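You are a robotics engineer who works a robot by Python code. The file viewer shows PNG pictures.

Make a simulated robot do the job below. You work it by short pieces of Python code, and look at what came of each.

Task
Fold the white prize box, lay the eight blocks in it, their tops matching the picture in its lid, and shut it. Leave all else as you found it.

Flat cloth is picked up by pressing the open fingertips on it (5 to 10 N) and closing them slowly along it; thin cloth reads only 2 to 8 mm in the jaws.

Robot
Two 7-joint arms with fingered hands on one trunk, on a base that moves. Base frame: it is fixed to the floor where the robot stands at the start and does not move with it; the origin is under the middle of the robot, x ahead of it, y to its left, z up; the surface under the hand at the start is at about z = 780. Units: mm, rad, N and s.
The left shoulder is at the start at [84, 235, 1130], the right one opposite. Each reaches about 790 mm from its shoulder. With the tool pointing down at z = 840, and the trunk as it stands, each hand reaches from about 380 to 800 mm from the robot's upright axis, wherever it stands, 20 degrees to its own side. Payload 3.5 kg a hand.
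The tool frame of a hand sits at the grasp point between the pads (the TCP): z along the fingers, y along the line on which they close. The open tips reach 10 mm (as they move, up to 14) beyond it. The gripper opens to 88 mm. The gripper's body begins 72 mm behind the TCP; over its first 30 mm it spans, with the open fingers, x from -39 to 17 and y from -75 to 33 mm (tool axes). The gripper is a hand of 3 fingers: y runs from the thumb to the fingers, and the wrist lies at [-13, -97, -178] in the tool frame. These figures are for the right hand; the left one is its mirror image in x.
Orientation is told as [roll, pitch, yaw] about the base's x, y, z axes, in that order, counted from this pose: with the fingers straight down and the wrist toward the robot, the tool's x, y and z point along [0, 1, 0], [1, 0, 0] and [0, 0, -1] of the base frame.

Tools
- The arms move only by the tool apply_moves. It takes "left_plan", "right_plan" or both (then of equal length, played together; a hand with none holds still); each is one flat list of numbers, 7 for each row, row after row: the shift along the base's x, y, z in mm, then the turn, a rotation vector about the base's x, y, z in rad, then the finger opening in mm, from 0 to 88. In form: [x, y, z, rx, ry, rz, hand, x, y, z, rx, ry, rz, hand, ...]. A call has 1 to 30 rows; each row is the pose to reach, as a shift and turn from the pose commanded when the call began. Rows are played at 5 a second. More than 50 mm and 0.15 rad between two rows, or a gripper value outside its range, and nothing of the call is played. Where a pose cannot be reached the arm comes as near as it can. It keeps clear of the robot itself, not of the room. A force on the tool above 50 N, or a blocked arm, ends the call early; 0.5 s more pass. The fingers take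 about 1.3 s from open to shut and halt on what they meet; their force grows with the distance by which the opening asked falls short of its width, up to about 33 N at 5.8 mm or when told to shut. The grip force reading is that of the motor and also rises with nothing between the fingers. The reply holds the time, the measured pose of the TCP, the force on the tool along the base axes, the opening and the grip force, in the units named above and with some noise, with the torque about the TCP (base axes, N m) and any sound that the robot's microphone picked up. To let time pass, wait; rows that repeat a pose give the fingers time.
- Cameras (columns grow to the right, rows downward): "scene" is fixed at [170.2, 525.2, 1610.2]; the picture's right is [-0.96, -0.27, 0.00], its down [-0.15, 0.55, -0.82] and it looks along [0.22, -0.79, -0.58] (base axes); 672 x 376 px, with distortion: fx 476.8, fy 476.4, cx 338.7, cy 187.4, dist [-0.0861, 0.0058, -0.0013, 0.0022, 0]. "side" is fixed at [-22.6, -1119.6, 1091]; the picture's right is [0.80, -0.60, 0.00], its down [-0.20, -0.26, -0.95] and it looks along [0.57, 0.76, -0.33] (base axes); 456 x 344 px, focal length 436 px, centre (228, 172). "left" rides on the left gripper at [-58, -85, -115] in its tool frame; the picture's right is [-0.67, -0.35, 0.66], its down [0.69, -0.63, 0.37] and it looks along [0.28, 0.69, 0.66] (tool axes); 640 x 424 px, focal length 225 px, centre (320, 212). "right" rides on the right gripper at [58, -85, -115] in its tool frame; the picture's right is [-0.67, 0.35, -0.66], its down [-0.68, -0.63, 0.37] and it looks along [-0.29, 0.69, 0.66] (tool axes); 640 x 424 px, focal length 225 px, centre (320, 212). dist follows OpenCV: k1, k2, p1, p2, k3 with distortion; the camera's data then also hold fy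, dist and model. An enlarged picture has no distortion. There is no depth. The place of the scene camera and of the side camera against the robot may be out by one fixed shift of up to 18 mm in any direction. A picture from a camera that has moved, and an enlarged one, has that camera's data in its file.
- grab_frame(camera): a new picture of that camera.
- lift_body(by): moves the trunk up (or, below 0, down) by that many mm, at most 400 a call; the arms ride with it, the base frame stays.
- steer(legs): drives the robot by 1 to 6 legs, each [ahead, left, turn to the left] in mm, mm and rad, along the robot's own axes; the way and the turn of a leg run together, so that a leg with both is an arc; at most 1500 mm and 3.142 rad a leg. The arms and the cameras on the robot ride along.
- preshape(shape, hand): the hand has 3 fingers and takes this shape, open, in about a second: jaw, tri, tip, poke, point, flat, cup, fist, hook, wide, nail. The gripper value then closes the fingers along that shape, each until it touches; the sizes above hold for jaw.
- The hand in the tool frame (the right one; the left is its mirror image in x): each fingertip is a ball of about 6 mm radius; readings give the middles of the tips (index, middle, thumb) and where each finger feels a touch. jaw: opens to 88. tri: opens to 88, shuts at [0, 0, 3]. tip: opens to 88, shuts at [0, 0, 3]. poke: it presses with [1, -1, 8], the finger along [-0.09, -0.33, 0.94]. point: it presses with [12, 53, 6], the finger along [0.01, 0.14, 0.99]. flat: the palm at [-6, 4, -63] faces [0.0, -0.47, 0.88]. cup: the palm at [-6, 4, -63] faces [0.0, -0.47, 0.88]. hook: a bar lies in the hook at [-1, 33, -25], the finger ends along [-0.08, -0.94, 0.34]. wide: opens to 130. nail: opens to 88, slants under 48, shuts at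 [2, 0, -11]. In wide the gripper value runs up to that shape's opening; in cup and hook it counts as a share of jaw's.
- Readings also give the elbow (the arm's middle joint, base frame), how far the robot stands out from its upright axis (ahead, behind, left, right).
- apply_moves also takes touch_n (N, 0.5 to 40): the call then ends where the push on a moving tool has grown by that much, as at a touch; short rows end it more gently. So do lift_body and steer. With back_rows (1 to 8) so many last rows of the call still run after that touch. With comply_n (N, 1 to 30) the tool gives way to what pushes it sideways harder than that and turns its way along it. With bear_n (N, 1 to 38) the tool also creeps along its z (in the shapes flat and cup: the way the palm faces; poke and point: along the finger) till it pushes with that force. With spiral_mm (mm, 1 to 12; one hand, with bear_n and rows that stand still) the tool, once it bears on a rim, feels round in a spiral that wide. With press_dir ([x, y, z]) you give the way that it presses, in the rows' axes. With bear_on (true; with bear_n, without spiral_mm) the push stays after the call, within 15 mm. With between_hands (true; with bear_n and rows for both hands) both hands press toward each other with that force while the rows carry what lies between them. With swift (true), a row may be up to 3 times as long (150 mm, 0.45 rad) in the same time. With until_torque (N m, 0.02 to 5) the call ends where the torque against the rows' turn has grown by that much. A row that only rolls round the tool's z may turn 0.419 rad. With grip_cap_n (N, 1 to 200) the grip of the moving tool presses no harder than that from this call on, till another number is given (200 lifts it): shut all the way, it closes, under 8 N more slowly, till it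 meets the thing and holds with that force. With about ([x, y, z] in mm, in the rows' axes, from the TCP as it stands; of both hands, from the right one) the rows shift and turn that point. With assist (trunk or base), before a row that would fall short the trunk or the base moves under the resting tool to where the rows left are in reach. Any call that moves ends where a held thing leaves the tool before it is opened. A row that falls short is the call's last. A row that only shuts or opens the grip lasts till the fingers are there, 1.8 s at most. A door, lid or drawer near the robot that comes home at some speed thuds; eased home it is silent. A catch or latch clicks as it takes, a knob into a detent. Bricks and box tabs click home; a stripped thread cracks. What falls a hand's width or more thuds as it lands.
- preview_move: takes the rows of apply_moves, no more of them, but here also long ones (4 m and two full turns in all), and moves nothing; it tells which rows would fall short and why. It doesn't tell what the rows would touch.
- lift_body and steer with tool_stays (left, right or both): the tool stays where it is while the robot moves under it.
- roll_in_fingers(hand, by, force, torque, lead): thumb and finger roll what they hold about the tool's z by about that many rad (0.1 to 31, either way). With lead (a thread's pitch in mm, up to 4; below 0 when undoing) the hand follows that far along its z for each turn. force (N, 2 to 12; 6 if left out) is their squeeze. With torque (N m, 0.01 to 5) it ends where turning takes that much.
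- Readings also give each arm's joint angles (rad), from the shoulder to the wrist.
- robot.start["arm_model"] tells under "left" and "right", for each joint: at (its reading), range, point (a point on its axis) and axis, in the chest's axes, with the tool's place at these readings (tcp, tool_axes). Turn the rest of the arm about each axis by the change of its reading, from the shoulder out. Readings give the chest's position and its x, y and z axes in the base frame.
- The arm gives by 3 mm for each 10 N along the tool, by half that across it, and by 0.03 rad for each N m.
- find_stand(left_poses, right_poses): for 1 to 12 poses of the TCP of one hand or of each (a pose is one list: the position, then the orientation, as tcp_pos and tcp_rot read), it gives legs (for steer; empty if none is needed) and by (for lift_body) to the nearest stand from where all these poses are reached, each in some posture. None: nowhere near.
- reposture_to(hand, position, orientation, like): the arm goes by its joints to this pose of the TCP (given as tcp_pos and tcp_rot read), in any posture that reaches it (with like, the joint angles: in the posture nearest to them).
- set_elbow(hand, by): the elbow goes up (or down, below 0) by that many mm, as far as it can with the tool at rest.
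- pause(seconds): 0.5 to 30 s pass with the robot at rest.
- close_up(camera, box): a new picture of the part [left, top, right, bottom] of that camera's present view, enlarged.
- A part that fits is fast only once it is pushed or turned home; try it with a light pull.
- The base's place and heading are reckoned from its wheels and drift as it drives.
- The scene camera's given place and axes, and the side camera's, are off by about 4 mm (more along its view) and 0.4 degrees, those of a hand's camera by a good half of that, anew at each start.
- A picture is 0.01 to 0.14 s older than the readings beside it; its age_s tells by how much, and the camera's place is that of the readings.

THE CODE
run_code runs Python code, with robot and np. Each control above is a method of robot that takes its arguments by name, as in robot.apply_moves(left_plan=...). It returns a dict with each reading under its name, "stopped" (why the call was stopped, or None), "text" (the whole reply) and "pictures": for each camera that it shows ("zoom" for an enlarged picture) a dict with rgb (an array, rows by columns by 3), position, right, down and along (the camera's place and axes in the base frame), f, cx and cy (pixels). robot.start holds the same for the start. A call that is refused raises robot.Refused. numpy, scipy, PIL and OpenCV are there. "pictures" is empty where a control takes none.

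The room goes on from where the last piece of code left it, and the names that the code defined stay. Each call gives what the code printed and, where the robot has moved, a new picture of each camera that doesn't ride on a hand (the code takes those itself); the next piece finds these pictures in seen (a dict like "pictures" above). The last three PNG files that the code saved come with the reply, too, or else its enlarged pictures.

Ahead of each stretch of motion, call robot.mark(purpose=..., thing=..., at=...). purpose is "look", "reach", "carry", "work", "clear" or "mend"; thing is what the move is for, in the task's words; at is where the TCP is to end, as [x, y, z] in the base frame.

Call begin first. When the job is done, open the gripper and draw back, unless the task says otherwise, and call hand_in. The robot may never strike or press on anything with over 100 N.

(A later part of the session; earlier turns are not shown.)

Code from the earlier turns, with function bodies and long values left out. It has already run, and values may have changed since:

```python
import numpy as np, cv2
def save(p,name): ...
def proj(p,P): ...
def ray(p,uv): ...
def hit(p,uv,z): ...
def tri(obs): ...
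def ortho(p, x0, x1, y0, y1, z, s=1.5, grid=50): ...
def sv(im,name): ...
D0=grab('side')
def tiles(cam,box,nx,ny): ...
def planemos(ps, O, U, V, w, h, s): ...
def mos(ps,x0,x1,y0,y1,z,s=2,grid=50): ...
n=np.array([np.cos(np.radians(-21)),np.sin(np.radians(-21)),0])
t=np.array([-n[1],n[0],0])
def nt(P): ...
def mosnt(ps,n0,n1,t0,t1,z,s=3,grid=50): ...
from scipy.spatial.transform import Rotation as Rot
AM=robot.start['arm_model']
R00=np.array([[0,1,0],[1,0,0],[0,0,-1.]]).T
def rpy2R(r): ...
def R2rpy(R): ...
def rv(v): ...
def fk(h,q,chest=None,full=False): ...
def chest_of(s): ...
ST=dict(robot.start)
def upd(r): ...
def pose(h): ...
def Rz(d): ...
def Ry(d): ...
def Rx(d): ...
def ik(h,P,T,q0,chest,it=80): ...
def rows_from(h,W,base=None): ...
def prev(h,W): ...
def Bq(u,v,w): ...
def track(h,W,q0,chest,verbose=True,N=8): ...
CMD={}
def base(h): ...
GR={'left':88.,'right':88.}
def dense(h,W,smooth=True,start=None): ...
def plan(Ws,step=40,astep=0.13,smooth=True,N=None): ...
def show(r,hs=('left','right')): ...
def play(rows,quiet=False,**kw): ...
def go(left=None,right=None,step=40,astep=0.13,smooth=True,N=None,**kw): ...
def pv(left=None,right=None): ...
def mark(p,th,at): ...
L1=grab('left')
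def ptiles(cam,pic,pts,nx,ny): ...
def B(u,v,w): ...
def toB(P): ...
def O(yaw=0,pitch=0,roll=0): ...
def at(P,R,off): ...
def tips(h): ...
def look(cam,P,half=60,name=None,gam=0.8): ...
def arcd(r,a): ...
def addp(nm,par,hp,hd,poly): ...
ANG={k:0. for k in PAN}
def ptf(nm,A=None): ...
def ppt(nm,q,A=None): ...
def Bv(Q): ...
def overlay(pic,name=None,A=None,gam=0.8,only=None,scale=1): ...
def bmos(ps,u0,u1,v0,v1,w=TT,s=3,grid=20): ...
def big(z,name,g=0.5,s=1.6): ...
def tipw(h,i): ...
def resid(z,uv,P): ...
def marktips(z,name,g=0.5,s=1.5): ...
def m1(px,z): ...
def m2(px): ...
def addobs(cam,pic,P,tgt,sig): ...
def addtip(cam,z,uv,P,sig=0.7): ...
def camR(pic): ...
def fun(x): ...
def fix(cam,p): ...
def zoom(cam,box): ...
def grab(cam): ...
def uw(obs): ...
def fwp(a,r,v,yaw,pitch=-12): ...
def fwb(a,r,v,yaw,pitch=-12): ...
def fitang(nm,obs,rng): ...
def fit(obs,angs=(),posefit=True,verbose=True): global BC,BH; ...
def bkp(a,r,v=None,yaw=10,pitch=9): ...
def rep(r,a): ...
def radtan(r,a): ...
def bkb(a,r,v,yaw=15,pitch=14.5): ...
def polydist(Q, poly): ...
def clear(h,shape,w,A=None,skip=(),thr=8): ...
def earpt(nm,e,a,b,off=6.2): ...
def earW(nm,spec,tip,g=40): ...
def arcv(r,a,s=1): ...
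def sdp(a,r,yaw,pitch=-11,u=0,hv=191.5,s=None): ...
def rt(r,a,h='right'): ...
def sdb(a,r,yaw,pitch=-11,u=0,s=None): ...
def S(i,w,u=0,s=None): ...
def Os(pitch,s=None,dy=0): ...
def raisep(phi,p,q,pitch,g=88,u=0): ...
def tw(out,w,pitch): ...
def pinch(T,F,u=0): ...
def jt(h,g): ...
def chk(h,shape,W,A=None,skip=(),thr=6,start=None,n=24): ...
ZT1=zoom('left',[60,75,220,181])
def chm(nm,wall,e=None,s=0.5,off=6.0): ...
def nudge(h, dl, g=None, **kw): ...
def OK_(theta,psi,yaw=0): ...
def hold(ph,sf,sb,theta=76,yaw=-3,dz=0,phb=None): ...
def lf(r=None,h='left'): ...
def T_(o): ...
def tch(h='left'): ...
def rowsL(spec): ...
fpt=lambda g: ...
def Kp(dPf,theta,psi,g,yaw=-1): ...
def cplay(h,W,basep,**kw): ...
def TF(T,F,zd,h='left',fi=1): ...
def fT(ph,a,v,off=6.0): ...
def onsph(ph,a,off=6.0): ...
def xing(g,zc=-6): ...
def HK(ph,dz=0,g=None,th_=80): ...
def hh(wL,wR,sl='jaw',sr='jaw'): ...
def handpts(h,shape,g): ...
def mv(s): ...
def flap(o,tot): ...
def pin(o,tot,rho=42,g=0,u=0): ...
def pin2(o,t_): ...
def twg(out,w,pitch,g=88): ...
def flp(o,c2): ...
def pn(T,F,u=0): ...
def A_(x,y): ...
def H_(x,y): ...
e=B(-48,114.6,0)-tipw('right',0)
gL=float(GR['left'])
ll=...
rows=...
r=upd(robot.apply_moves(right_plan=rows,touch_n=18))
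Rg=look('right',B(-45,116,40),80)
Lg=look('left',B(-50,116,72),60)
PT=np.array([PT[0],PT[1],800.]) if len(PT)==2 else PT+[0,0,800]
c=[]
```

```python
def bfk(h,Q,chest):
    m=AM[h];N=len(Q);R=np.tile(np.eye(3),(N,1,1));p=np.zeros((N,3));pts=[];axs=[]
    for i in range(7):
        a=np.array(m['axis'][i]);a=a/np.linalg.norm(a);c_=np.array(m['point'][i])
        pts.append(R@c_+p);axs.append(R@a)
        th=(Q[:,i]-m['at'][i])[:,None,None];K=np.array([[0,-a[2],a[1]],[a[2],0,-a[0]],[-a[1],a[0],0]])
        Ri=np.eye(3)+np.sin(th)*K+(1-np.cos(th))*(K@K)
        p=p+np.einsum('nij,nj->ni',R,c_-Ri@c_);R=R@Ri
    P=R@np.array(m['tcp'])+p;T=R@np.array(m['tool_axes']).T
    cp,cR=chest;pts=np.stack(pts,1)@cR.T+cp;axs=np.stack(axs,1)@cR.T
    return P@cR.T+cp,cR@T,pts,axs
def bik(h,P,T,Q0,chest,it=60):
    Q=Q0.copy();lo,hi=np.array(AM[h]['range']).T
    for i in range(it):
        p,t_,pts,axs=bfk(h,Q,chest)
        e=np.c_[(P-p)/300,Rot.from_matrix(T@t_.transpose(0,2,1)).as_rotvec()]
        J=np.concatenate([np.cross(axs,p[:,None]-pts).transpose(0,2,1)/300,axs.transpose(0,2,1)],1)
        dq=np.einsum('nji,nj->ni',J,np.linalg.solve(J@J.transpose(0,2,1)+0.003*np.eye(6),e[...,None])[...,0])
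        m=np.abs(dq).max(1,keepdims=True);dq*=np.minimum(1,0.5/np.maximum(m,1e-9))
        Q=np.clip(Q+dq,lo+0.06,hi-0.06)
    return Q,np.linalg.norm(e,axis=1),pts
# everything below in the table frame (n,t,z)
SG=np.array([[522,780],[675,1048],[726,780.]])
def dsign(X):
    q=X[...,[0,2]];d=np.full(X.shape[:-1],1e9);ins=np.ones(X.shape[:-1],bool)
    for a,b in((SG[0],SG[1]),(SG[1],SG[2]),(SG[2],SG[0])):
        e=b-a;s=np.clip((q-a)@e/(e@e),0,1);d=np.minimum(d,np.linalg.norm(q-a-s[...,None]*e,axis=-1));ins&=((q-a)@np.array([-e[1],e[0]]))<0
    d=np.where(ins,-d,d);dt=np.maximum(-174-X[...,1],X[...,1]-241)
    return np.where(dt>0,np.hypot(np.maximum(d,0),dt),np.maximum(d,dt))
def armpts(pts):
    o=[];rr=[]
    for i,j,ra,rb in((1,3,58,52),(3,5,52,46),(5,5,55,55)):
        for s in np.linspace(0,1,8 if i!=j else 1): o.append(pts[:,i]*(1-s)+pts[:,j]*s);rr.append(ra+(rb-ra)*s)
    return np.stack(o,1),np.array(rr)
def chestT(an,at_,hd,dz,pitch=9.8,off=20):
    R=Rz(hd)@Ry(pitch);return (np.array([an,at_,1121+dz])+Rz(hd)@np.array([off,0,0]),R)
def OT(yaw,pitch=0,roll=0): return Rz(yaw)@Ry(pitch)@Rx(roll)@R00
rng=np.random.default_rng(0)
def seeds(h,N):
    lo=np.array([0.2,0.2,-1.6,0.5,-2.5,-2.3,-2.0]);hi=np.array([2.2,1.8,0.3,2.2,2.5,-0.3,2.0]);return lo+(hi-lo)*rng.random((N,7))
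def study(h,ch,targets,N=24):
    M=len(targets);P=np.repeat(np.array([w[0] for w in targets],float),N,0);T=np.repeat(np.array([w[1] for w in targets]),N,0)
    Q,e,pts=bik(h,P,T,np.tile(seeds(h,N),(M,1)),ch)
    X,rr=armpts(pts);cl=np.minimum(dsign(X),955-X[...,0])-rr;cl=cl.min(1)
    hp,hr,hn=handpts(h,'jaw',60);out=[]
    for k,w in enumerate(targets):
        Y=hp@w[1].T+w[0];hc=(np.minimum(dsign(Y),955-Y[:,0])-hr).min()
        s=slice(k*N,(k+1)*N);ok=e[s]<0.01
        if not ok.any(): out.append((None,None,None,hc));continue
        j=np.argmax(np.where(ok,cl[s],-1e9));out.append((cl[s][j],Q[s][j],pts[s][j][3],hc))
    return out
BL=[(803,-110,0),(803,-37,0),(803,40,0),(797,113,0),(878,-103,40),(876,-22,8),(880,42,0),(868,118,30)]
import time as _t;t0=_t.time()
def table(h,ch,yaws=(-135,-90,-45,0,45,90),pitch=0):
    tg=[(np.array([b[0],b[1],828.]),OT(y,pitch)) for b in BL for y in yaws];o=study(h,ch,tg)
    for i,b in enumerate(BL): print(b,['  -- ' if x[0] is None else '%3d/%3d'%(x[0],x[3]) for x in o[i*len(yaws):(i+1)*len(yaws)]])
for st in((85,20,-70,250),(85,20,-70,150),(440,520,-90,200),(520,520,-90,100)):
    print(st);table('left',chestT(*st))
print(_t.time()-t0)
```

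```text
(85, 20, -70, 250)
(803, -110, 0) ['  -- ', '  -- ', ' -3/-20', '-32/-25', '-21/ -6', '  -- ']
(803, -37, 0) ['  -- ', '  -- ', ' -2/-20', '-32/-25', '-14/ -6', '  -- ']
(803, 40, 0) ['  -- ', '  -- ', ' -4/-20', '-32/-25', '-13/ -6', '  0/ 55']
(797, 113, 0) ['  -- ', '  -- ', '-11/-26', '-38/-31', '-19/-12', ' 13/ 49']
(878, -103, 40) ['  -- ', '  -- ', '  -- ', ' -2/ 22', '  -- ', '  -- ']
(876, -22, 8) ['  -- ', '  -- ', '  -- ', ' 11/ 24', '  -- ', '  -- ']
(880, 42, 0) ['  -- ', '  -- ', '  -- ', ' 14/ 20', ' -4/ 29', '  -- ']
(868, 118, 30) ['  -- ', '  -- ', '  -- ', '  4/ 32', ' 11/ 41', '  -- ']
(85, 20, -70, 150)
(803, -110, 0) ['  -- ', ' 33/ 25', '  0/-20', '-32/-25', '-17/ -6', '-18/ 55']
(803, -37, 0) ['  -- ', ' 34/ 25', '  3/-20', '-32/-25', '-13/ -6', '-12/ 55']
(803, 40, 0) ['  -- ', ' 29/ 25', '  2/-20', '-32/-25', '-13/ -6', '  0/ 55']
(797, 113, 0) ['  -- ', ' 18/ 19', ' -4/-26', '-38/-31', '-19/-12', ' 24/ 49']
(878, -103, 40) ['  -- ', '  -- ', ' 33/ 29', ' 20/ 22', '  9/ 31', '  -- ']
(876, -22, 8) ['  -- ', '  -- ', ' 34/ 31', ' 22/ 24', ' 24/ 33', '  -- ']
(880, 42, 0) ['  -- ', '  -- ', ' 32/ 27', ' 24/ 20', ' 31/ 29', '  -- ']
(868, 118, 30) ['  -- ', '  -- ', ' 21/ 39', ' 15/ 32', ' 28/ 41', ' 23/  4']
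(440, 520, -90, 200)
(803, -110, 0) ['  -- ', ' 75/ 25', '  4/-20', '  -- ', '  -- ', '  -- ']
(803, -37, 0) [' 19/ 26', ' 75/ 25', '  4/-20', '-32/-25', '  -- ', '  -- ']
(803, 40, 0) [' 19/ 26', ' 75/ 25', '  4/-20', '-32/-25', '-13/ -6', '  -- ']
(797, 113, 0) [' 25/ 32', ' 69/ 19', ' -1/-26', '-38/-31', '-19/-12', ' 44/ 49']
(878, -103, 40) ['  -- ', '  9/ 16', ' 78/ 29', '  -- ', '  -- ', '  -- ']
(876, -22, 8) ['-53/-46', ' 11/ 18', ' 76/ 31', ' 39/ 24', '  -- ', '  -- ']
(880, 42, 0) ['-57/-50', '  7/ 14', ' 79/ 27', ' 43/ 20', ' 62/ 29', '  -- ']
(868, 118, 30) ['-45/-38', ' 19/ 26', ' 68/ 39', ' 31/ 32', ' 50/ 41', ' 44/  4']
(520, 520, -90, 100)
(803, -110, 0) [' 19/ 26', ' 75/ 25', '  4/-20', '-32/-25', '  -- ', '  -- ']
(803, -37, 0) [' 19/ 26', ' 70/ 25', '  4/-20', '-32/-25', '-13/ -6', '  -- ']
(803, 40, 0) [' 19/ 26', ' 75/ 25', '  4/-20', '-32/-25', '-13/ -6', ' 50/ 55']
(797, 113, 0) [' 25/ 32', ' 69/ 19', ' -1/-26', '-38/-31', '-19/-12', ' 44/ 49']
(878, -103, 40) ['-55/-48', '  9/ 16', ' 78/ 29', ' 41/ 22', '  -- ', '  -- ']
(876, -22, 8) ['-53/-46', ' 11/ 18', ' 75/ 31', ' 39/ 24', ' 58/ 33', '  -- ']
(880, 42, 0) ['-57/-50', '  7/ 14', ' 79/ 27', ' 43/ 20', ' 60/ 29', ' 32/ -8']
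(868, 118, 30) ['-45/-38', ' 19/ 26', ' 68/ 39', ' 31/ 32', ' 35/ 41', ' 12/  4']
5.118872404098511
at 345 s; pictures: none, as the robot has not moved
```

```python
pS=grab('scene');pR=grab('right');pD=grab('side')
def gm(p,g=0.6,s=1.5): return cv2.resize((255*(np.asarray(p['rgb'])/255.)**g).astype(np.uint8),None,fx=s,fy=s,interpolation=cv2.INTER_CUBIC)
def NT(a,b,z): return n*a+t*b+np.array([0,0,z])
def drawnt(im,p,pts,s=1.5,col=(255,0,0)):
    for a,b in zip(pts[:-1],pts[1:]):
        S_=np.array([NT(*(np.array(a)+(np.array(b)-np.array(a))*k)) for k in np.linspace(0,1,30)]);ok=(S_-p['position'])@p['along']>30;uv=proj(p,S_)*s
        for i in range(29):
            if ok[i] and ok[i+1] and np.abs(uv[i:i+2]).max()<3000: cv2.line(im,tuple(uv[i].astype(int)),tuple(uv[i+1].astype(int)),col,1,cv2.LINE_AA)
for p,nm in((pS,'a.png'),(pR,'b.png')):
    im=gm(p)
    drawnt(im,p,[(333,-820,780),(333,273,780),(955,273,780),(955,-820,780)])
    drawnt(im,p,[(955,273,0),(955,1200,0)],col=(0,255,0));drawnt(im,p,[(955,273,780),(955,273,1500)],col=(0,255,0))
    drawnt(im,p,[(420+300*np.cos(a),540+300*np.sin(a),0) for a in np.linspace(0,6.29,25)],col=(255,255,0))
    sv(im,nm)
z=zoom('scene',[0,0,300,376]);sv(gm(z),'c.png')
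r=robot.preview_move(left_plan=[0,0,30,0,0,0,10]);print(r.keys(),r['text'])
```

```text
dict_keys(['stopped', 'text', 'every row is in reach', 'left fingertips at the last pose, as now bent (base frame)', 'pictures']) every row is in reach
left fingertips at the last pose, as now bent (base frame): [[321.0, -541.0, 838.0], [335.0, -542.0, 837.0], [326.0, -524.0, 846.0]]
at 345 s; pictures: scene, side, a.png, b.png, c.png
```

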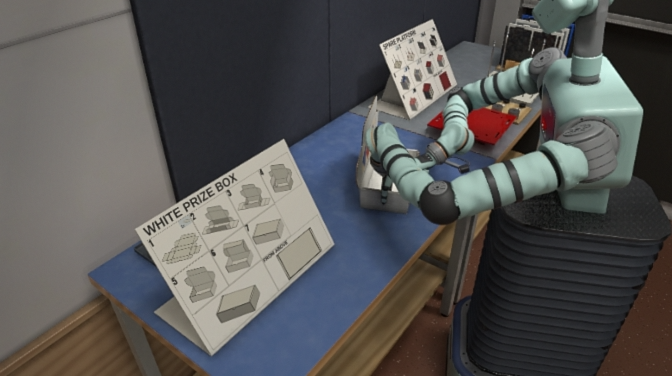

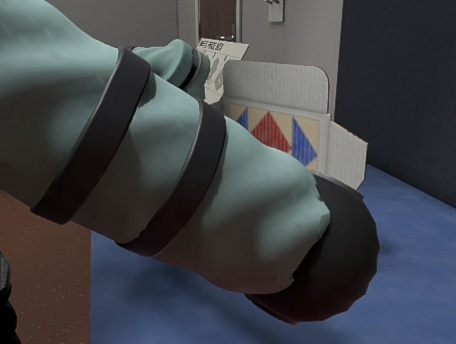

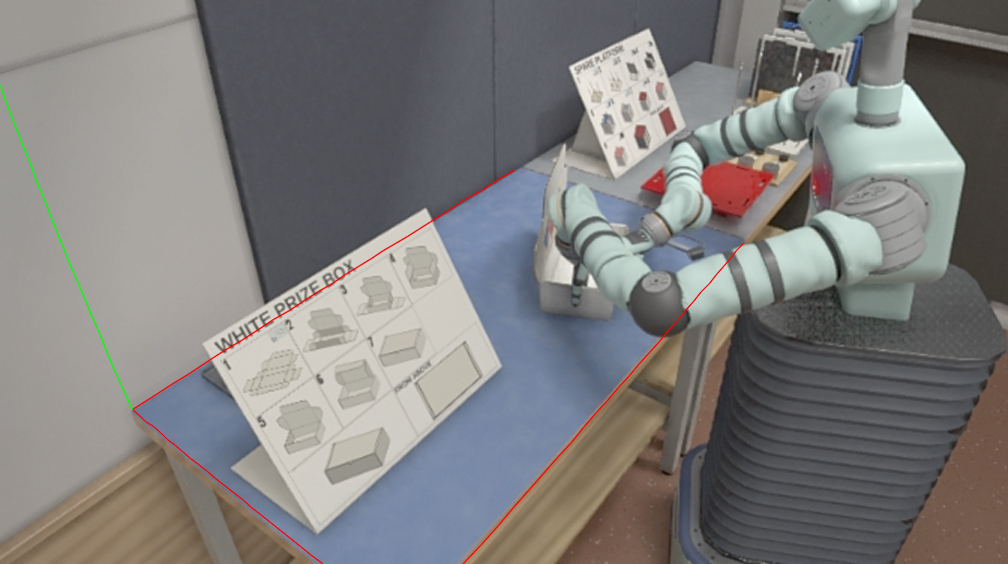

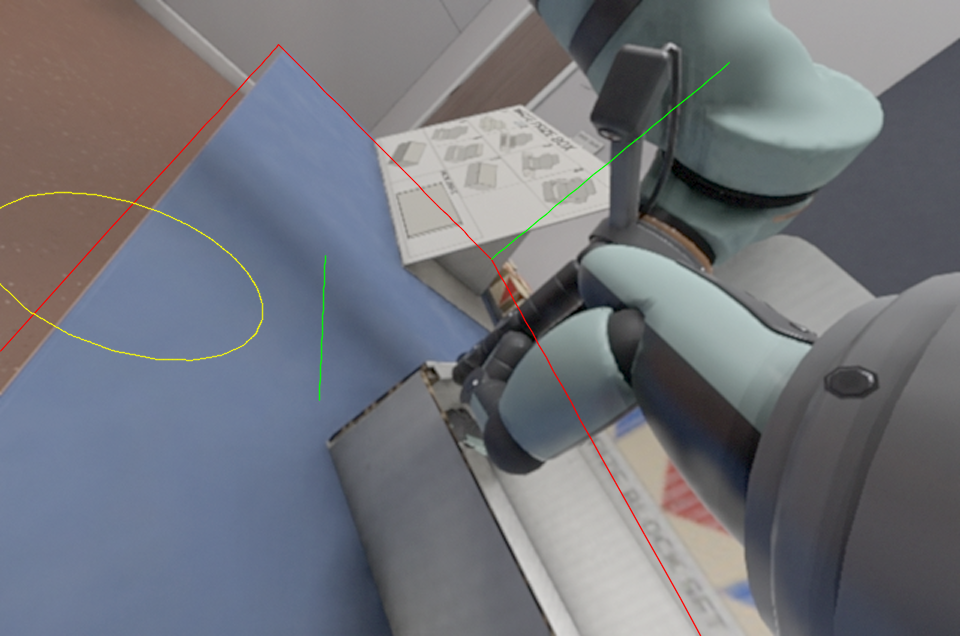

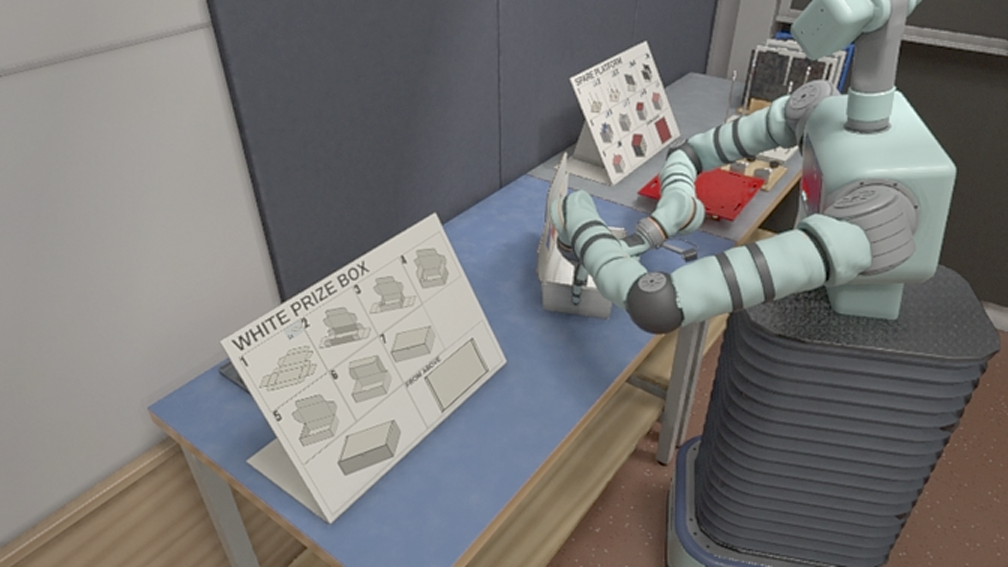

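```python
def xy_int(obs):
    A=np.zeros((2,2));b=np.zeros(2)
    for p,uv in obs:
        o,d=ray(p,uv);d=d[:2]/np.linalg.norm(d[:2]);M=np.eye(2)-np.outer(d,d);A+=M;b+=M@o[:2]
    return nt(np.r_[np.linalg.solve(A,b),0])
print('panel edge',xy_int([(pS,A_(200,8)),(pS,A_(262,292)),(pD,(341,5)),(pD,(336,100))]))
for uv in((152,5),(243,85)): print('skirting',nt(hit(pR,A_(*uv),0)))
print('table corner',nt(hit(pR,A_(283,53),780)),nt(hit(pS,A_(134,411),780)))
z=zoom('scene',[60,180,240,376]);sv(gm(z),'a.png')
D0g=gm(D0,0.6,2);sv(D0g,'b.png');sv(gm(L1),'c.png')
```

```text
panel edge [964.4 -27.3   0. ]
skirting [-226.5 2659.5    0. ]
skirting [ 283.5 2636.5    0. ]
table corner [342.8 246.4 780. ] [949.5 272.9 780. ]
at 345 s; pictures: a.png, b.png, c.png
```

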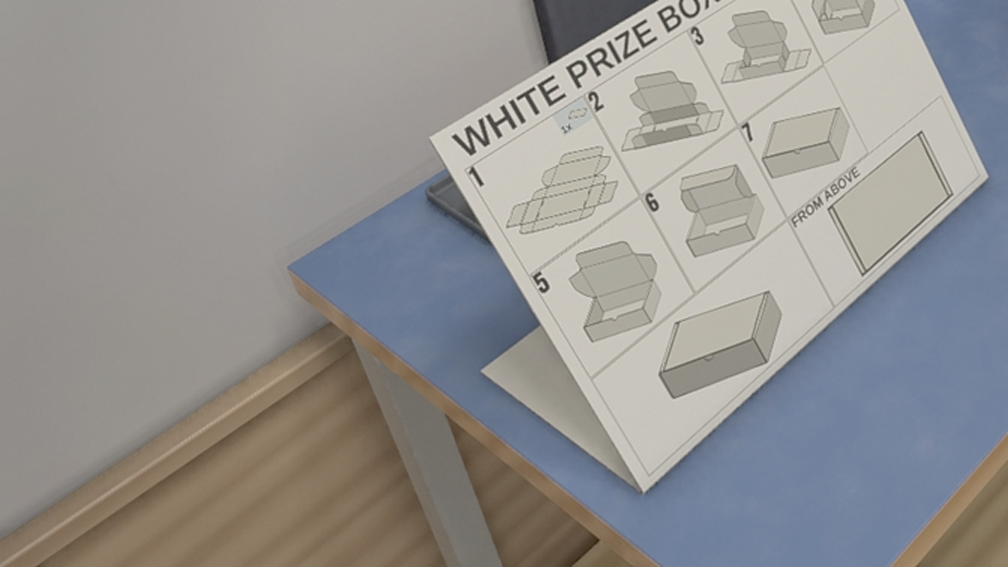

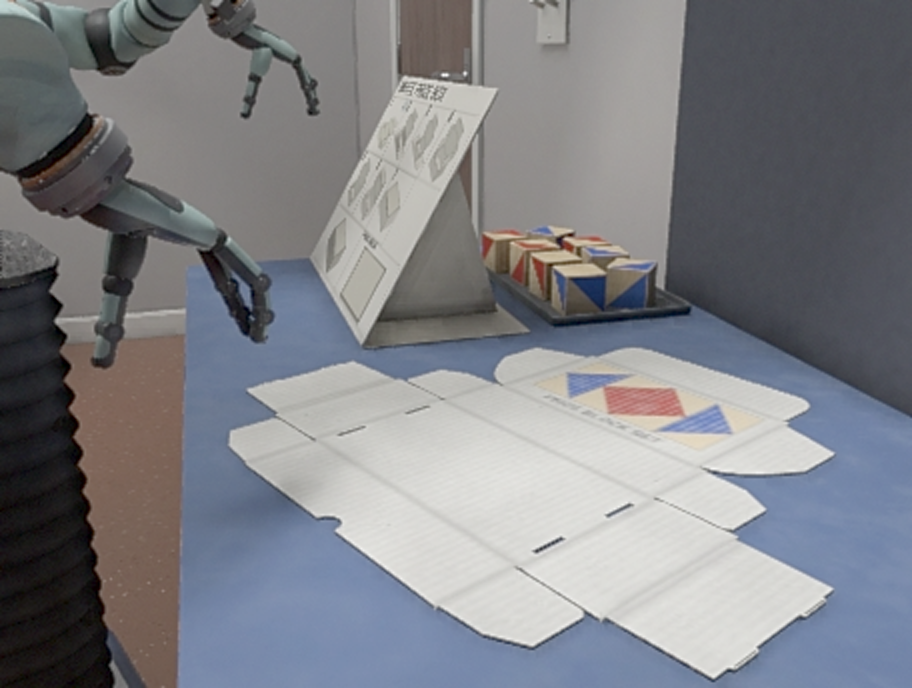

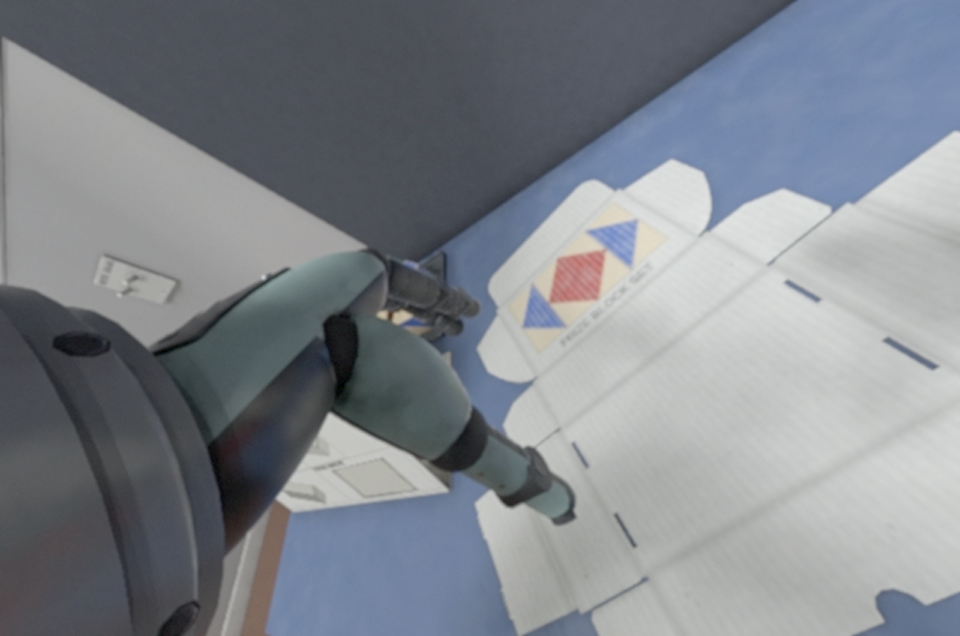

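```python
print('switch',nt(tri([(D0,H_(552,20)),(L1,A_(135,278))])[0]))
lo_,hi_=np.array(AM['left']['range']).T
def tableb(h,ch,pts_,yaws,pitch=0):
    tg=[(np.array([b[0],b[1],b[2]]),OT(y,pitch)) for b in pts_ for y in yaws];o=study(h,ch,tg,32)
    for i,b in enumerate(pts_): print(b,['  -- ' if x[0] is None else '%3d/%3d'%(x[0],x[3]) for x in o[i*len(yaws):(i+1)*len(yaws)]])
for st in((440,530,-90,150),(360,530,-80,150),(300,520,-70,120),(440,530,-90,50)):
    print(st);ch=chestT(*st)
    tableb('left',ch,[(428,190,828.),(428,100,828.),(428,10,828.),(675,100,1120.)],(-180,-135,-90,-45,0,45))
    tableb('left',ch,[(803,-110,828.),(797,113,828.),(878,-103,828.),(880,42,828.)],(-180,-135,-90,-45,0,45))
```

```text
switch [ 927.5  319.8 1141.4]
(440, 530, -90, 150)
(428, 190, 828.0) [' 54/ 61', ' 71/ 76', '133/ 90', '156/ 70', '211/ 66', '190/ 72']
(428, 100, 828.0) [' 54/ 61', ' 44/ 76', '127/ 90', '116/ 70', '179/ 66', '128/ 72']
(428, 10, 828.0) [' 54/ 61', ' 64/ 76', '127/ 90', '113/ 70', '  -- ', '  -- ']
(675, 100, 1120.0) ['128/ 71', ' 84/ 65', ' 45/ 63', ' 20/ 66', '184/ 71', '180/ 65']
(803, -110, 828.0) ['  -- ', '  -- ', ' 75/ 25', '  4/-20', '  -- ', '  -- ']
(797, 113, 828.0) ['  6/ 13', ' 25/ 32', ' 57/ 19', ' -1/-26', '-38/-31', '-19/-12']
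(878, -103, 828.0) ['  -- ', '  -- ', '  9/ 16', ' 78/ 29', '  -- ', '  -- ']
(880, 42, 828.0) ['-76/-70', '-57/-50', '  7/ 14', ' 61/ 27', ' 43/ 20', ' 62/ 29']
(360, 530, -80, 150)
(428, 190, 828.0) [' 54/ 61', ' 71/ 76', '133/ 90', '191/ 70', ' 71/ 66', '130/ 72']
(428, 100, 828.0) [' 54/ 61', ' 71/ 76', '120/ 90', '190/ 70', ' 95/ 66', '168/ 72']
(428, 10, 828.0) [' 54/ 61', ' 71/ 76', '127/ 90', '128/ 70', '  -- ', '  -- ']
(675, 100, 1120.0) ['128/ 71', '101/ 65', ' 97/ 63', '103/ 66', '212/ 71', '136/ 65']
(803, -110, 828.0) ['  -- ', '  -- ', '  -- ', '  -- ', '  -- ', '  -- ']
(797, 113, 828.0) ['  6/ 13', ' 26/ 32', ' 69/ 19', ' -1/-26', '-38/-31', '-19/-12']
(878, -103, 828.0) ['  -- ', '  -- ', '  -- ', '  -- ', '  -- ', '  -- ']
(880, 42, 828.0) ['  -- ', '-57/-50', '  7/ 14', ' 79/ 27', ' 43/ 20', '  -- ']
(300, 520, -70, 120)
(428, 190, 828.0) [' 54/ 61', ' 71/ 76', '133/ 90', '191/ 70', '182/ 66', '169/ 72']
(428, 100, 828.0) [' 54/ 61', ' 71/ 76', '124/ 90', '162/ 70', '144/ 66', '176/ 72']
(428, 10, 828.0) [' 54/ 61', ' 71/ 76', '127/ 90', '134/ 70', '  -- ', '  -- ']
(675, 100, 1120.0) ['128/ 71', '147/ 65', '143/ 63', '201/ 66', '186/ 71', '201/ 65']
(803, -110, 828.0) ['  -- ', '  -- ', '  -- ', '  -- ', '  -- ', '  -- ']
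(797, 113, 828.0) ['  -- ', ' 25/ 32', ' 69/ 19', ' -1/-26', '-38/-31', '-19/-12']
(878, -103, 828.0) ['  -- ', '  -- ', '  -- ', '  -- ', '  -- ', '  -- ']
(880, 42, 828.0) ['  -- ', '  -- ', '  7/ 14', ' 79/ 27', ' 30/ 20', '  -- ']
(440, 530, -90, 50)
(428, 190, 828.0) [' 35/ 61', ' 71/ 76', '133/ 90', '160/ 70', '172/ 66', '105/ 72']
(428, 100, 828.0) [' 54/ 61', ' 34/ 76', '127/ 90', '177/ 70', '158/ 66', ' 78/ 72']
(428, 10, 828.0) [' 54/ 61', ' 70/ 76', '127/ 90', ' 85/ 70', '112/ 66', '  -- ']
(675, 100, 1120.0) ['128/ 71', '146/ 65', '195/ 63', '101/ 66', '111/ 71', ' 87/ 65']
(803, -110, 828.0) ['  -- ', ' 19/ 26', ' 75/ 25', '  4/-20', '-32/-25', '  -- ']
(797, 113, 828.0) ['  6/ 13', ' 25/ 32', ' 69/ 19', ' -1/-26', '-38/-31', '-19/-12']
(878, -103, 828.0) ['  -- ', '-54/-48', '  9/ 16', ' 78/ 29', ' 41/ 22', '  -- ']
(880, 42, 828.0) ['-76/-70', '-57/-50', '  7/ 14', ' 77/ 27', ' 43/ 20', ' 29/ 29']
at 345 s; pictures: none, as the robot has not moved
```

```python
def densew(W,step=25,astep=7):
    o=[]
    for a,b in zip(W[:-1],W[1:]):
        d=np.linalg.norm(np.array(b[0])-a[0]);rv_=Rot.from_matrix(b[1]@a[1].T).as_rotvec();k=int(max(d/step,np.degrees(np.linalg.norm(rv_))/astep))+1
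        for s in np.linspace(0,1,k+1)[1:]: o.append((np.array(a[0])*(1-s)+np.array(b[0])*s,Rot.from_rotvec(rv_*s).as_matrix()@a[1]))
    return o
def dbox(X,c_,hf): return np.linalg.norm(np.maximum(np.abs(X-c_)-hf,0),axis=-1)
def clearT(pts,ch,tb):
    X,rr=armpts(pts)
    wall=np.where(X[...,1]<30,960,975)-X[...,0];sw=dbox(X,np.array([955,380,1140]),np.array([30,120,100]))
    lid=dbox(X,np.array([497,tb,910]),np.array([6,165,130]))
    Xc=(X-ch[0])@ch[1];own=np.minimum(dbox(Xc,np.array([-10,0,-50]),np.array([115,150,180])),np.where(X[...,2]<ch[0][2]-180,np.hypot(X[...,0]-ch[0][0],X[...,1]-ch[0][1]-20)-215,1e3))
    own[:,:4]=1e3
    return [(d-rr).min(1) for d in(dsign(X),np.minimum(wall,sw),lid,own)]
def cyc(b,psi,roll,cell,tb,psip=0):
    R1=OT(psi,0,roll);R2_=OT(psip,-8 if cell[0]>0 else 0);Pp=np.array([b[0],b[1],826.]);Pb=np.array([428+cell[0],tb+cell[1],828.])
    up=np.array([min(b[0],830),b[1]*.7+30,1010.]);ap=np.array([720,(b[1]+Pb[1])/2*.6+50,1118.]);ov=np.array([440,Pb[1],1118.])
    return [(Pp,R1),(Pp+[0,0,60],R1),(up,OT(psi*.5-35)),(ap,OT(-55)),(ov,OT(psip-15)),(np.array([420,Pb[1],1000.]),R2_),(Pb,R2_)]
def simcyc(st,tb,N=40,verbose=False):
    ch=chestT(*st)
    jobs=[((797,113),-90,0,(28,-27)),((803,40),-90,0,(-28,27)),((868,118),-60,0,(28,-81)),((880,42),0,0,(-28,-27)),((876,-22),-82,10,(-28,-81)),((878,-103),-50,0,(28,81)),((803,-110),-90,0,(-28,81))]
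    W=[]
    for j in jobs: c_=cyc(*j,tb);W+=c_[::-1][(3 if not W else 0):]+c_[1:] if False else (c_[::-1][3:]+c_[1:]+c_[::-1][1:3])
    D=densew(W);Q,e,pts=bik('left',np.tile(W[0][0],(N,1)),np.tile(W[0][1],(N,1,1)),seeds('left',N),ch);Q=Q[e<0.01];N=len(Q);Q0=Q.copy();el0=pts[e<0.01][:,3]
    worst=np.full((N,4),1e3);err=np.zeros(N);mg=np.full(N,9.);log=[]
    for P,T in D:
        Q,e,pts=bik('left',np.tile(P,(N,1)),np.tile(T,(N,1,1)),Q,ch,it=4)
        worst=np.minimum(worst,np.array(clearT(pts,ch,tb)).T);err=np.maximum(err,e);mg=np.minimum(mg,np.minimum(Q-lo_,hi_-Q).min(1));log.append((P,Q.copy(),pts[:,3].copy(),e))
    sc=worst.min(1)-3000*np.maximum(err-0.01,0);j=np.argsort(-sc)[:2]
    for k in j: print(st,tb,'sign,wall,lid,own',worst[k].round(),'err%.3f mg%.2f'%(err[k],mg[k]),Q0[k].round(2),el0[k].round())
    return log,j[0]
t0=_t.time()
for st in((440,530,-90,60),(500,530,-90,60),(500,530,-100,100),(440,520,-80,60),(560,530,-100,120),(440,520,-100,100)): lg,j=simcyc(st,130,N=24)
print(_t.time()-t0)
```

```text
(440, 530, -90, 60) 130 sign,wall,lid,own [ 43. -53.  48. -55.] err0.988 mg0.06 [ 1.61  1.55 -1.01  2.39  2.14 -2.23  2.57] [ 936.  318. 1271.]
(440, 530, -90, 60) 130 sign,wall,lid,own [ 37. -52.  48. -55.] err0.988 mg0.06 [ 1.26  1.4  -0.58  2.37  2.37 -2.65  2.81] [ 934.  294. 1214.]
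(500, 530, -90, 60) 130 sign,wall,lid,own [  34. -108.  -35.   21.] err0.358 mg0.06 [ 1.66  1.3  -1.    2.37 -2.8   2.54 -2.2 ] [ 955.  253. 1261.]
(500, 530, -90, 60) 130 sign,wall,lid,own [-107. -372.  -49. -159.] err4.347 mg0.06 [ 1.98  1.37 -1.38  2.37  2.18 -2.18  2.75] [ 952.  275. 1313.]
(500, 530, -100, 100) 130 sign,wall,lid,own [ 47. -93. 171. 113.] err1.726 mg0.06 [-1.09  2.2   1.51  2.42 -2.49  2.06 -1.79] [ 949.  275. 1342.]
(440, 520, -80, 60) 130 sign,wall,lid,own [ 43. -53. -15.  17.] err0.306 mg0.06 [ 2.34  1.33 -1.85  2.28 -2.25  1.68 -1.82] [ 906.  358. 1364.]
(440, 520, -80, 60) 130 sign,wall,lid,own [ 43. -53.  -8.  12.] err0.311 mg0.06 [ 2.85  1.08 -2.51  2.26 -1.91  1.13 -1.57] [ 829.  387. 1452.]
Traceback (most recent call last):
  File "code211", line 33, in <module>
    for st in((440,530,-90,60),(500,530,-90,60),(500,530,-100,100),(440,520,-80,60),(560,530,-100,120),(440,520,-100,100)): lg,j=simcyc(st,130,N=24)
                                                                                                                                 ~~~~~~^^^^^^^^^^^^^
  File "code211", line 31, in simcyc
    return log,j[0]
               ~^^^
IndexError: index 0 is out of bounds for axis 0 with size 0
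at 345 s; pictures: none, as the robot has not moved
```

```python
I3=(np.zeros(3),np.eye(3))
def ROT(yaw,pitch,roll=0):
    yaw,pitch,roll=np.broadcast_arrays(yaw,pitch,roll);return Rot.from_euler('ZYX',np.c_[yaw,pitch,roll],degrees=True).as_matrix()@R00
def evalX(X,jobs,Q0=None,keep=False):
    an,at_,hd,dz,tb,ta,pa,ya,sw=X.T[:9];N=len(X);one=np.ones(N)
    cR=Rot.from_euler('ZYX',np.c_[hd,9.8*one,0*one],degrees=True).as_matrix();cp=np.c_[an+20*np.cos(np.radians(hd)),at_+20*np.sin(np.radians(hd)),1121+dz]
    def V(a,b,c_): return np.c_[a*one,b*one,c_*one]
    AP=(V(690,ta,1115),ROT(ya,pa))
    W=[AP]
    for b,psi,roll,cell,psip in jobs:
        R1=ROT(psi*one,0,roll);R2_=ROT(psip*one,-8 if cell[0]>0 else 0)
        A1=[(V(min(b[0],830),b[1]*.5+ta*.5,1040),ROT((psi+ya)/2 if b[0]<850 else psi*.6+ya*.4,pa*.5)),(V(b[0],b[1],900),R1)]
        A2=[(V(450,(tb+cell[1])*.6+ta*.4,1115),ROT(psip*.7+ya*.3,pa*.6)),(V(420,tb+cell[1],980),R2_)]
        W+=A1+[(V(b[0],b[1],826),R1)]+A1[::-1]+[AP]+A2+[(V(428+cell[0],tb+cell[1],828),R2_)]+A2[::-1]+[AP]
    def loc(P,T): return np.einsum('nji,nj->ni',cR,P-cp),cR.transpose(0,2,1)@T
    Q=np.array([1.0,0.8,-0.7,1.6,2.0,-1.9,1.2])+sw[:,None]*np.array([0.9,0.1,-0.9,0,0,0,0.7]) if Q0 is None else Q0
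    Q,e,pts=bik('left',*loc(*AP),Q,I3,it=25);Qi=Q.copy()
    worst=np.full((N,4),1e3);err=e.copy();mg=np.full(N,9.);log=[]
    for a,b in zip(W[:-1],W[1:]):
        rv_=Rot.from_matrix(b[1]@a[1].transpose(0,2,1)).as_rotvec()
        for s in np.linspace(0,1,6)[1:]:
            P=a[0]*(1-s)+b[0]*s;T=Rot.from_rotvec(rv_*s).as_matrix()@a[1]
            Q,e,pts=bik('left',*loc(P,T),Q,I3,it=4)
            Xc,rr=armpts(pts);Y=np.einsum('nij,nkj->nki',cR,Xc)+cp[:,None]
            wall=np.minimum(np.where(Y[...,1]<30,960,975)-Y[...,0],dbox(Y,np.array([955,380,1140]),np.array([30,120,100])))
            lid=dbox(Y,V(497,tb,910)[:,None],np.array([6,165,130]))
            own=dbox(Xc,np.array([-10,0,-50]),np.array([115,150,180]));own[:,:5]=1e3
            cl=np.array([(d-rr).min(1) for d in(dsign(Y),wall,lid,own)]).T
            worst=np.minimum(worst,cl);err=np.maximum(err,e);mg=np.minimum(mg,np.minimum(Q-lo_,hi_-Q).min(1))
            if keep and s==1: log.append((P[0].round(),Q[0].round(2),Y[0,7].round(),cl[0].round(),round(e[0],3)))
    sc=np.minimum(worst+[0,0,10,10],60).min(1)+0.1*np.minimum(worst,90).mean(1)-2000*np.maximum(err-0.012,0)+60*np.minimum(mg,0.3)
    return sc,worst,err,mg,Qi,log
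JB=[((797,113),-90,0,(28,-27),0),((880,42),0,0,(-28,-81),0),((878,-103),-50,0,(28,81),0),((803,-110),-90,0,(-28,81),0)]
Xlo=np.array([250,520,-125,0,60,-140,-45,-90,-0.7]);Xhi=np.array([560,600,-60,250,140,80,5,-30,1.2])
t0=_t.time();X=Xlo+(Xhi-Xlo)*rng.random((500,9))
for it in range(5):
    sc,wo,er,mg,Qi,_=evalX(X,JB);j=np.argsort(-sc);print(it,sc[j[0]].round(),X[j[0]].round(1),wo[j[0]].round(),er[j[0]].round(3),mg[j[0]].round(2),Qi[j[0]].round(2),round(_t.time()-t0))
    E=X[j[:25]];X=np.clip(np.vstack([E,E[rng.integers(0,25,225)]+rng.normal(size=(225,9))*(E.std(0)*0.5+0.02*(Xhi-Xlo))]),Xlo,Xhi)
print(E[:8].round(1))
```

```text
0 -672.0 [ 3.473e+02  5.382e+02 -9.130e+01  1.910e+01  7.100e+01  2.020e+01
 -1.510e+01 -6.600e+01  4.000e-01] [43. -5. 77. 10.] 0.349 0.06 [ 1.39  1.65 -0.87  2.16  1.58 -1.77  1.89] 12
1 -517.0 [ 2.961e+02  5.376e+02 -8.380e+01  0.000e+00  1.030e+02  8.000e+01
  0.000e+00 -8.390e+01 -4.000e-01] [-32.  42.  91.  -6.] 0.257 0.06 [ 1.03  1.37 -0.17  1.92  2.02 -2.09  1.36] 20
2 -401.0 [309.  527.3 -81.7   9.5  80.3  80.   -9.1 -80.9   0.7] [ 6. 18. 74. -4.] 0.218 0.06 [ 1.53  1.72 -0.98  2.13  1.75 -1.4   1.33] 27
3 -401.0 [309.  527.3 -81.7   9.5  80.3  80.   -9.1 -80.9   0.7] [ 6. 18. 74. -4.] 0.218 0.06 [ 1.53  1.72 -0.98  2.13  1.75 -1.4   1.33] 34
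4 -337.0 [299.8 522.5 -76.8   0.   60.   23.2   5.  -86.1  -0.6] [-33.  50.  46.  -1.] 0.167 0.06 [ 1.37  1.02 -0.41  1.57  1.94 -2.21  1.25] 41
[[ 2.998e+02  5.225e+02 -7.680e+01  0.000e+00  6.000e+01  2.320e+01
   5.000e+00 -8.610e+01 -6.000e-01]
 [ 3.258e+02  5.255e+02 -1.161e+02  2.500e+02  1.272e+02 -3.730e+01
  -4.500e+01 -6.090e+01 -2.000e-01]
 [ 2.849e+02  5.227e+02 -7.830e+01  0.000e+00  8.510e+01 -7.400e+00
   5.000e+00 -4.660e+01 -4.000e-01]
 [ 3.102e+02  5.200e+02 -1.198e+02  2.474e+02  1.390e+02 -3.600e+01
  -4.500e+01 -5.110e+01 -5.000e-01]
 [ 3.319e+02  5.283e+02 -1.250e+02  2.500e+02  1.004e+02 -2.420e+01
  -4.160e+01 -4.080e+01 -7.000e-01]
 [ 3.375e+02  5.337e+02 -1.250e+02  2.500e+02  9.420e+01  2.800e+00
  -3.730e+01 -5.180e+01 -5.000e-01]
 [ 3.067e+02  5.200e+02 -8.060e+01  9.900e+00  6.580e+01  8.000e+01
  -1.910e+01 -9.000e+01  1.000e+00]
 [ 2.877e+02  5.206e+02 -7.660e+01  0.000e+00  6.630e+01  4.630e+01
   5.000e+00 -9.000e+01 -2.000e-01]]
at 345 s; pictures: none, as the robot has not moved
```

```python
np.set_printoptions(suppress=True,linewidth=170)
for x in (E[0],np.array([400,530,-100,150,130,-40,-25,-70,0.0])):
    sc,wo,er,mg,Qi,lg=evalX(x[None],JB,keep=True);print(x.round(1))
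    for i,l in enumerate(lg):
        if i<12 or i%12 in(0,1,2,6,8): print(i,*l)
```

```text
[299.8 522.5 -76.8   0.   60.   23.2   5.  -86.1  -0.6]
0 [ 797.   68. 1040.] [ 0.92  1.12 -0.07  1.64  1.81 -2.    0.84] [ 823.  391. 1055.] [119.  50. 228. 219.] 0.0
1 [797. 113. 900.] [ 0.43  0.94  0.12  1.84  1.51 -1.71  0.58] [802. 469. 954.] [ 83.  70. 242. 208.] 0.0
2 [797. 113. 826.] [ 0.35  0.81  0.1   1.77  1.32 -1.55  0.41] [775. 481. 916.] [ 69.  76. 243. 190.] 0.0
3 [797. 113. 900.] [ 0.44  0.94  0.13  1.84  1.51 -1.72  0.58] [801. 469. 953.] [ 83.  70. 242. 207.] 0.0
4 [ 797.   68. 1040.] [ 0.92  1.12 -0.07  1.63  1.81 -2.    0.84] [ 823.  391. 1055.] [119.  50. 228. 219.] 0.0
5 [ 690.   23. 1115.] [ 1.37  1.02 -0.42  1.57  1.94 -2.21  1.25] [ 786.  312. 1123.] [ 93.  87. 203. 198.] 0.0
6 [ 450.   29. 1115.] [ 2.22  0.6  -1.51  1.44  2.49 -2.37  2.94] [ 612.  244. 1289.] [175. 266. 186.  97.] 0.048
7 [420.  33. 980.] [ 2.45  0.05 -2.33  1.2   2.8  -1.85  2.94] [ 448.  248. 1282.] [223. 324. 158.  38.] 0.09
8 [456.  33. 828.] [ 2.19 -0.1  -2.51  1.17  2.67 -1.49  2.94] [ 437.  222. 1194.] [195. 323.  73.  62.] 0.077
9 [420.  33. 980.] [ 2.47  0.03 -2.36  1.2   2.8  -1.82  2.94] [ 439.  253. 1284.] [227. 324. 161.  33.] 0.092
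10 [ 450.   29. 1115.] [ 2.63  0.49 -2.14  1.44  2.6  -1.7   2.49] [ 546.  299. 1371.] [238. 325. 226.  62.] 0.0
11 [ 690.   23. 1115.] [ 2.22  1.34 -1.81  1.59  2.15 -1.27  0.88] [ 782.  379. 1285.] [199.  98. 238. 182.] 0.0
12 [ 830.   33. 1040.] [ 2.19  1.33 -2.1   1.5   1.86 -1.35  1.72] [ 787.  375. 1273.] [140.  90. 237. 185.] 0.0
13 [880.  42. 900.] [ 1.93  1.08 -2.26  1.27  1.87 -1.35  2.33] [ 766.  306. 1217.] [ 57. 106. 214. 179.] 0.0
14 [880.  42. 826.] [ 1.77  0.99 -2.26  1.19  1.79 -1.22  2.37] [ 760.  286. 1172.] [ 43. 111. 197. 182.] 0.0
18 [ 450.   -3. 1115.] [ 2.56  0.43 -2.14  1.26  2.61 -1.74  2.42] [ 536.  280. 1351.] [229. 325. 214.  57.] 0.0
20 [400. -21. 828.] [ 1.95 -0.16 -2.37  0.62  2.68 -1.78  2.88] [ 439.  215. 1124.] [171. 321.  46.  76.] 0.0
24 [ 830.  -40. 1040.] [ 1.94  1.21 -1.8   1.13  1.99 -1.13  0.88] [ 780.  332. 1232.] [159.  88. 224. 185.] 0.0
25 [ 878. -103.  900.] [ 1.59  0.7  -1.73  0.26  2.03 -0.95  0.7 ] [ 701.  238. 1110.] [ 15.  80. 139. 164.] 0.005
26 [ 878. -103.  826.] [ 1.47  0.63 -1.75  0.23  1.99 -0.8   0.69] [ 686.  237. 1063.] [-33.  85. 119. 160.] 0.036
30 [ 450.   94. 1115.] [ 2.7   0.63 -2.05  1.73  2.58 -1.74  2.69] [ 577.  327. 1391.] [244. 312. 227.  78.] 0.0
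32 [456. 141. 828.] [ 2.53 -0.25 -2.51  1.68  2.77 -1.07  2.94] [ 370.  276. 1250.] [227. 325. 113.   6.] 0.147
36 [ 803.  -43. 1040.] [ 1.95  1.2  -1.84  1.09  2.29 -1.03  0.29] [ 779.  331. 1234.] [160.  87. 224. 183.] 0.0
37 [ 803. -110.  900.] [ 1.6   0.84 -1.69  0.57  2.38 -0.86 -0.09] [ 730.  257. 1127.] [ 45.  89. 165. 174.] 0.0
38 [ 803. -110.  826.] [ 1.45  0.63 -1.58  0.23  2.46 -0.85 -0.32] [ 692.  240. 1067.] [-26.  90. 125. 162.] 0.004
42 [ 450.   94. 1115.] [ 2.82  0.55 -2.22  1.73  2.64 -1.57  2.53] [ 545.  348. 1408.] [254. 327. 227.  70.] 0.0
44 [400. 141. 828.] [ 2.54 -0.22 -2.48  1.62  2.8  -1.06  2.94] [ 375.  276. 1256.] [241. 325. 124.   6.] 0.037
[ 400.  530. -100.  150.  130.  -40.  -25.  -70.    0.]
0 [ 797.   36. 1040.] [-0.02  2.15 -0.5   2.21  0.35 -0.69  2.32] [ 876.  335. 1410.] [128.  47. 234. 225.] 0.0
1 [797. 113. 900.] [-0.13  1.75 -0.58  2.09  0.27 -0.58  1.87] [ 920.  359. 1297.] [ 83. -18. 235. 253.] 0.0
2 [797. 113. 826.] [-0.04  1.47 -0.69  1.9   0.21 -0.58  1.71] [ 920.  371. 1214.] [ 69. -47. 234. 251.] 0.0
3 [797. 113. 900.] [-0.13  1.75 -0.58  2.09  0.28 -0.58  1.86] [ 920.  359. 1297.] [ 83. -19. 235. 253.] 0.0
4 [ 797.   36. 1040.] [-0.08  2.17 -0.45  2.21  0.32 -0.68  2.37] [ 871.  331. 1415.] [128.  52. 235. 222.] 0.0
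5 [ 690.  -40. 1115.] [-0.64  2.46  0.41  2.16  0.87 -1.23  2.63] [ 795.  254. 1439.] [134. 128. 187. 178.] 0.0
6 [ 450.   46. 1115.] [-0.78  2.51  0.98  1.92  2.36 -1.85  2.94] [ 775.  234. 1434.] [247. 148. 246. 167.] 0.727
7 [420. 103. 980.] [-0.91  2.51  0.83  2.01  2.2  -1.35  2.94] [ 781.  223. 1412.] [162. 142. 171. 174.] 0.874
8 [456. 103. 828.] [-1.09  2.51  0.78  1.92  1.82 -1.32  2.94] [ 789.  213. 1382.] [ 87. 134. 138. 182.] 1.036
9 [420. 103. 980.] [-0.96  2.51  0.87  2.    2.21 -1.42  2.94] [ 782.  219. 1404.] [154. 141. 162. 176.] 0.867
10 [ 450.   46. 1115.] [-0.73  2.51  0.92  1.93  2.34 -1.75  2.94] [ 775.  240. 1442.] [247. 148. 245. 166.] 0.75
11 [ 690.  -40. 1115.] [-1.09  2.24  0.99  2.14  0.89 -1.41  2.4 ] [ 847.  265. 1380.] [139.  76. 190. 212.] 0.031
12 [ 830.    1. 1040.] [-1.09  2.27  0.76  1.88  1.37 -1.52  2.71] [ 844.  259. 1376.] [101.  79. 211. 211.] 0.034
13 [880.  42. 900.] [-1.09  2.51  0.37  1.54  1.72 -0.89  2.79] [ 798.  217. 1375.] [101. 125. 251. 187.] 0.397
14 [880.  42. 826.] [-1.09  2.51  0.32  1.46  1.65 -0.66  2.87] [ 799.  217. 1375.] [129.  87. 251. 188.] 0.819
18 [ 450.   13. 1115.] [-0.85  2.51  1.01  1.82  2.34 -1.92  2.94] [ 776.  228. 1424.] [246. 147. 246. 170.] 0.777
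20 [400.  49. 828.] [-1.09  2.51  0.79  1.78  1.87 -1.19  2.94] [ 789.  213. 1382.] [ 98. 134. 161. 182.] 1.182
24 [ 830.  -72. 1040.] [-1.09  2.27  0.7   1.69  0.97 -0.88  2.17] [ 846.  260. 1374.] [123.  77. 251. 211.] 0.049
25 [ 878. -103.  900.] [-1.09  2.51  0.29  1.17  1.36 -0.18  2.05] [ 800.  218. 1375.] [211.  29. 251. 188.] 0.798
26 [ 878. -103.  826.] [-1.09  2.51  0.4   1.24  0.68 -0.25  2.7 ] [ 797.  216. 1376.] [203.  58. 251. 186.] 1.226
30 [ 450.  111. 1115.] [-0.63  2.51  0.95  2.13  2.38 -1.72  2.94] [ 773.  249. 1454.] [246. 150. 244. 164.] 0.677
32 [456. 211. 828.] [-1.09  2.51  0.84  2.21  1.74 -1.48  2.94] [ 788.  213. 1383.] [106. 135. 114. 181.] 1.091
36 [ 803.  -75. 1040.] [-1.09  2.2   0.69  1.7   0.71 -0.52  1.9 ] [ 859.  275. 1371.] [134.  64. 251. 219.] 0.038
37 [ 803. -110.  900.] [-1.09  2.46  0.58  1.41  0.2  -0.07  2.26] [ 790.  213. 1381.] [180. 133. 251. 183.] 1.036
38 [ 803. -110.  826.] [-1.09  2.5   0.45  1.5  -0.34 -0.31  2.94] [ 789.  213. 1381.] [172. 134. 251. 182.] 1.406
42 [ 450.  111. 1115.] [-0.63  2.51  0.95  2.13  2.38 -1.72  2.94] [ 773.  249. 1454.] [246. 150. 244. 164.] 0.677
44 [400. 211. 828.] [-1.09  2.51  0.9   2.2   1.73 -1.42  2.94] [ 787.  213. 1384.] [121. 136. 120. 180.] 1.159
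at 345 s; pictures: none, as the robot has not moved
```

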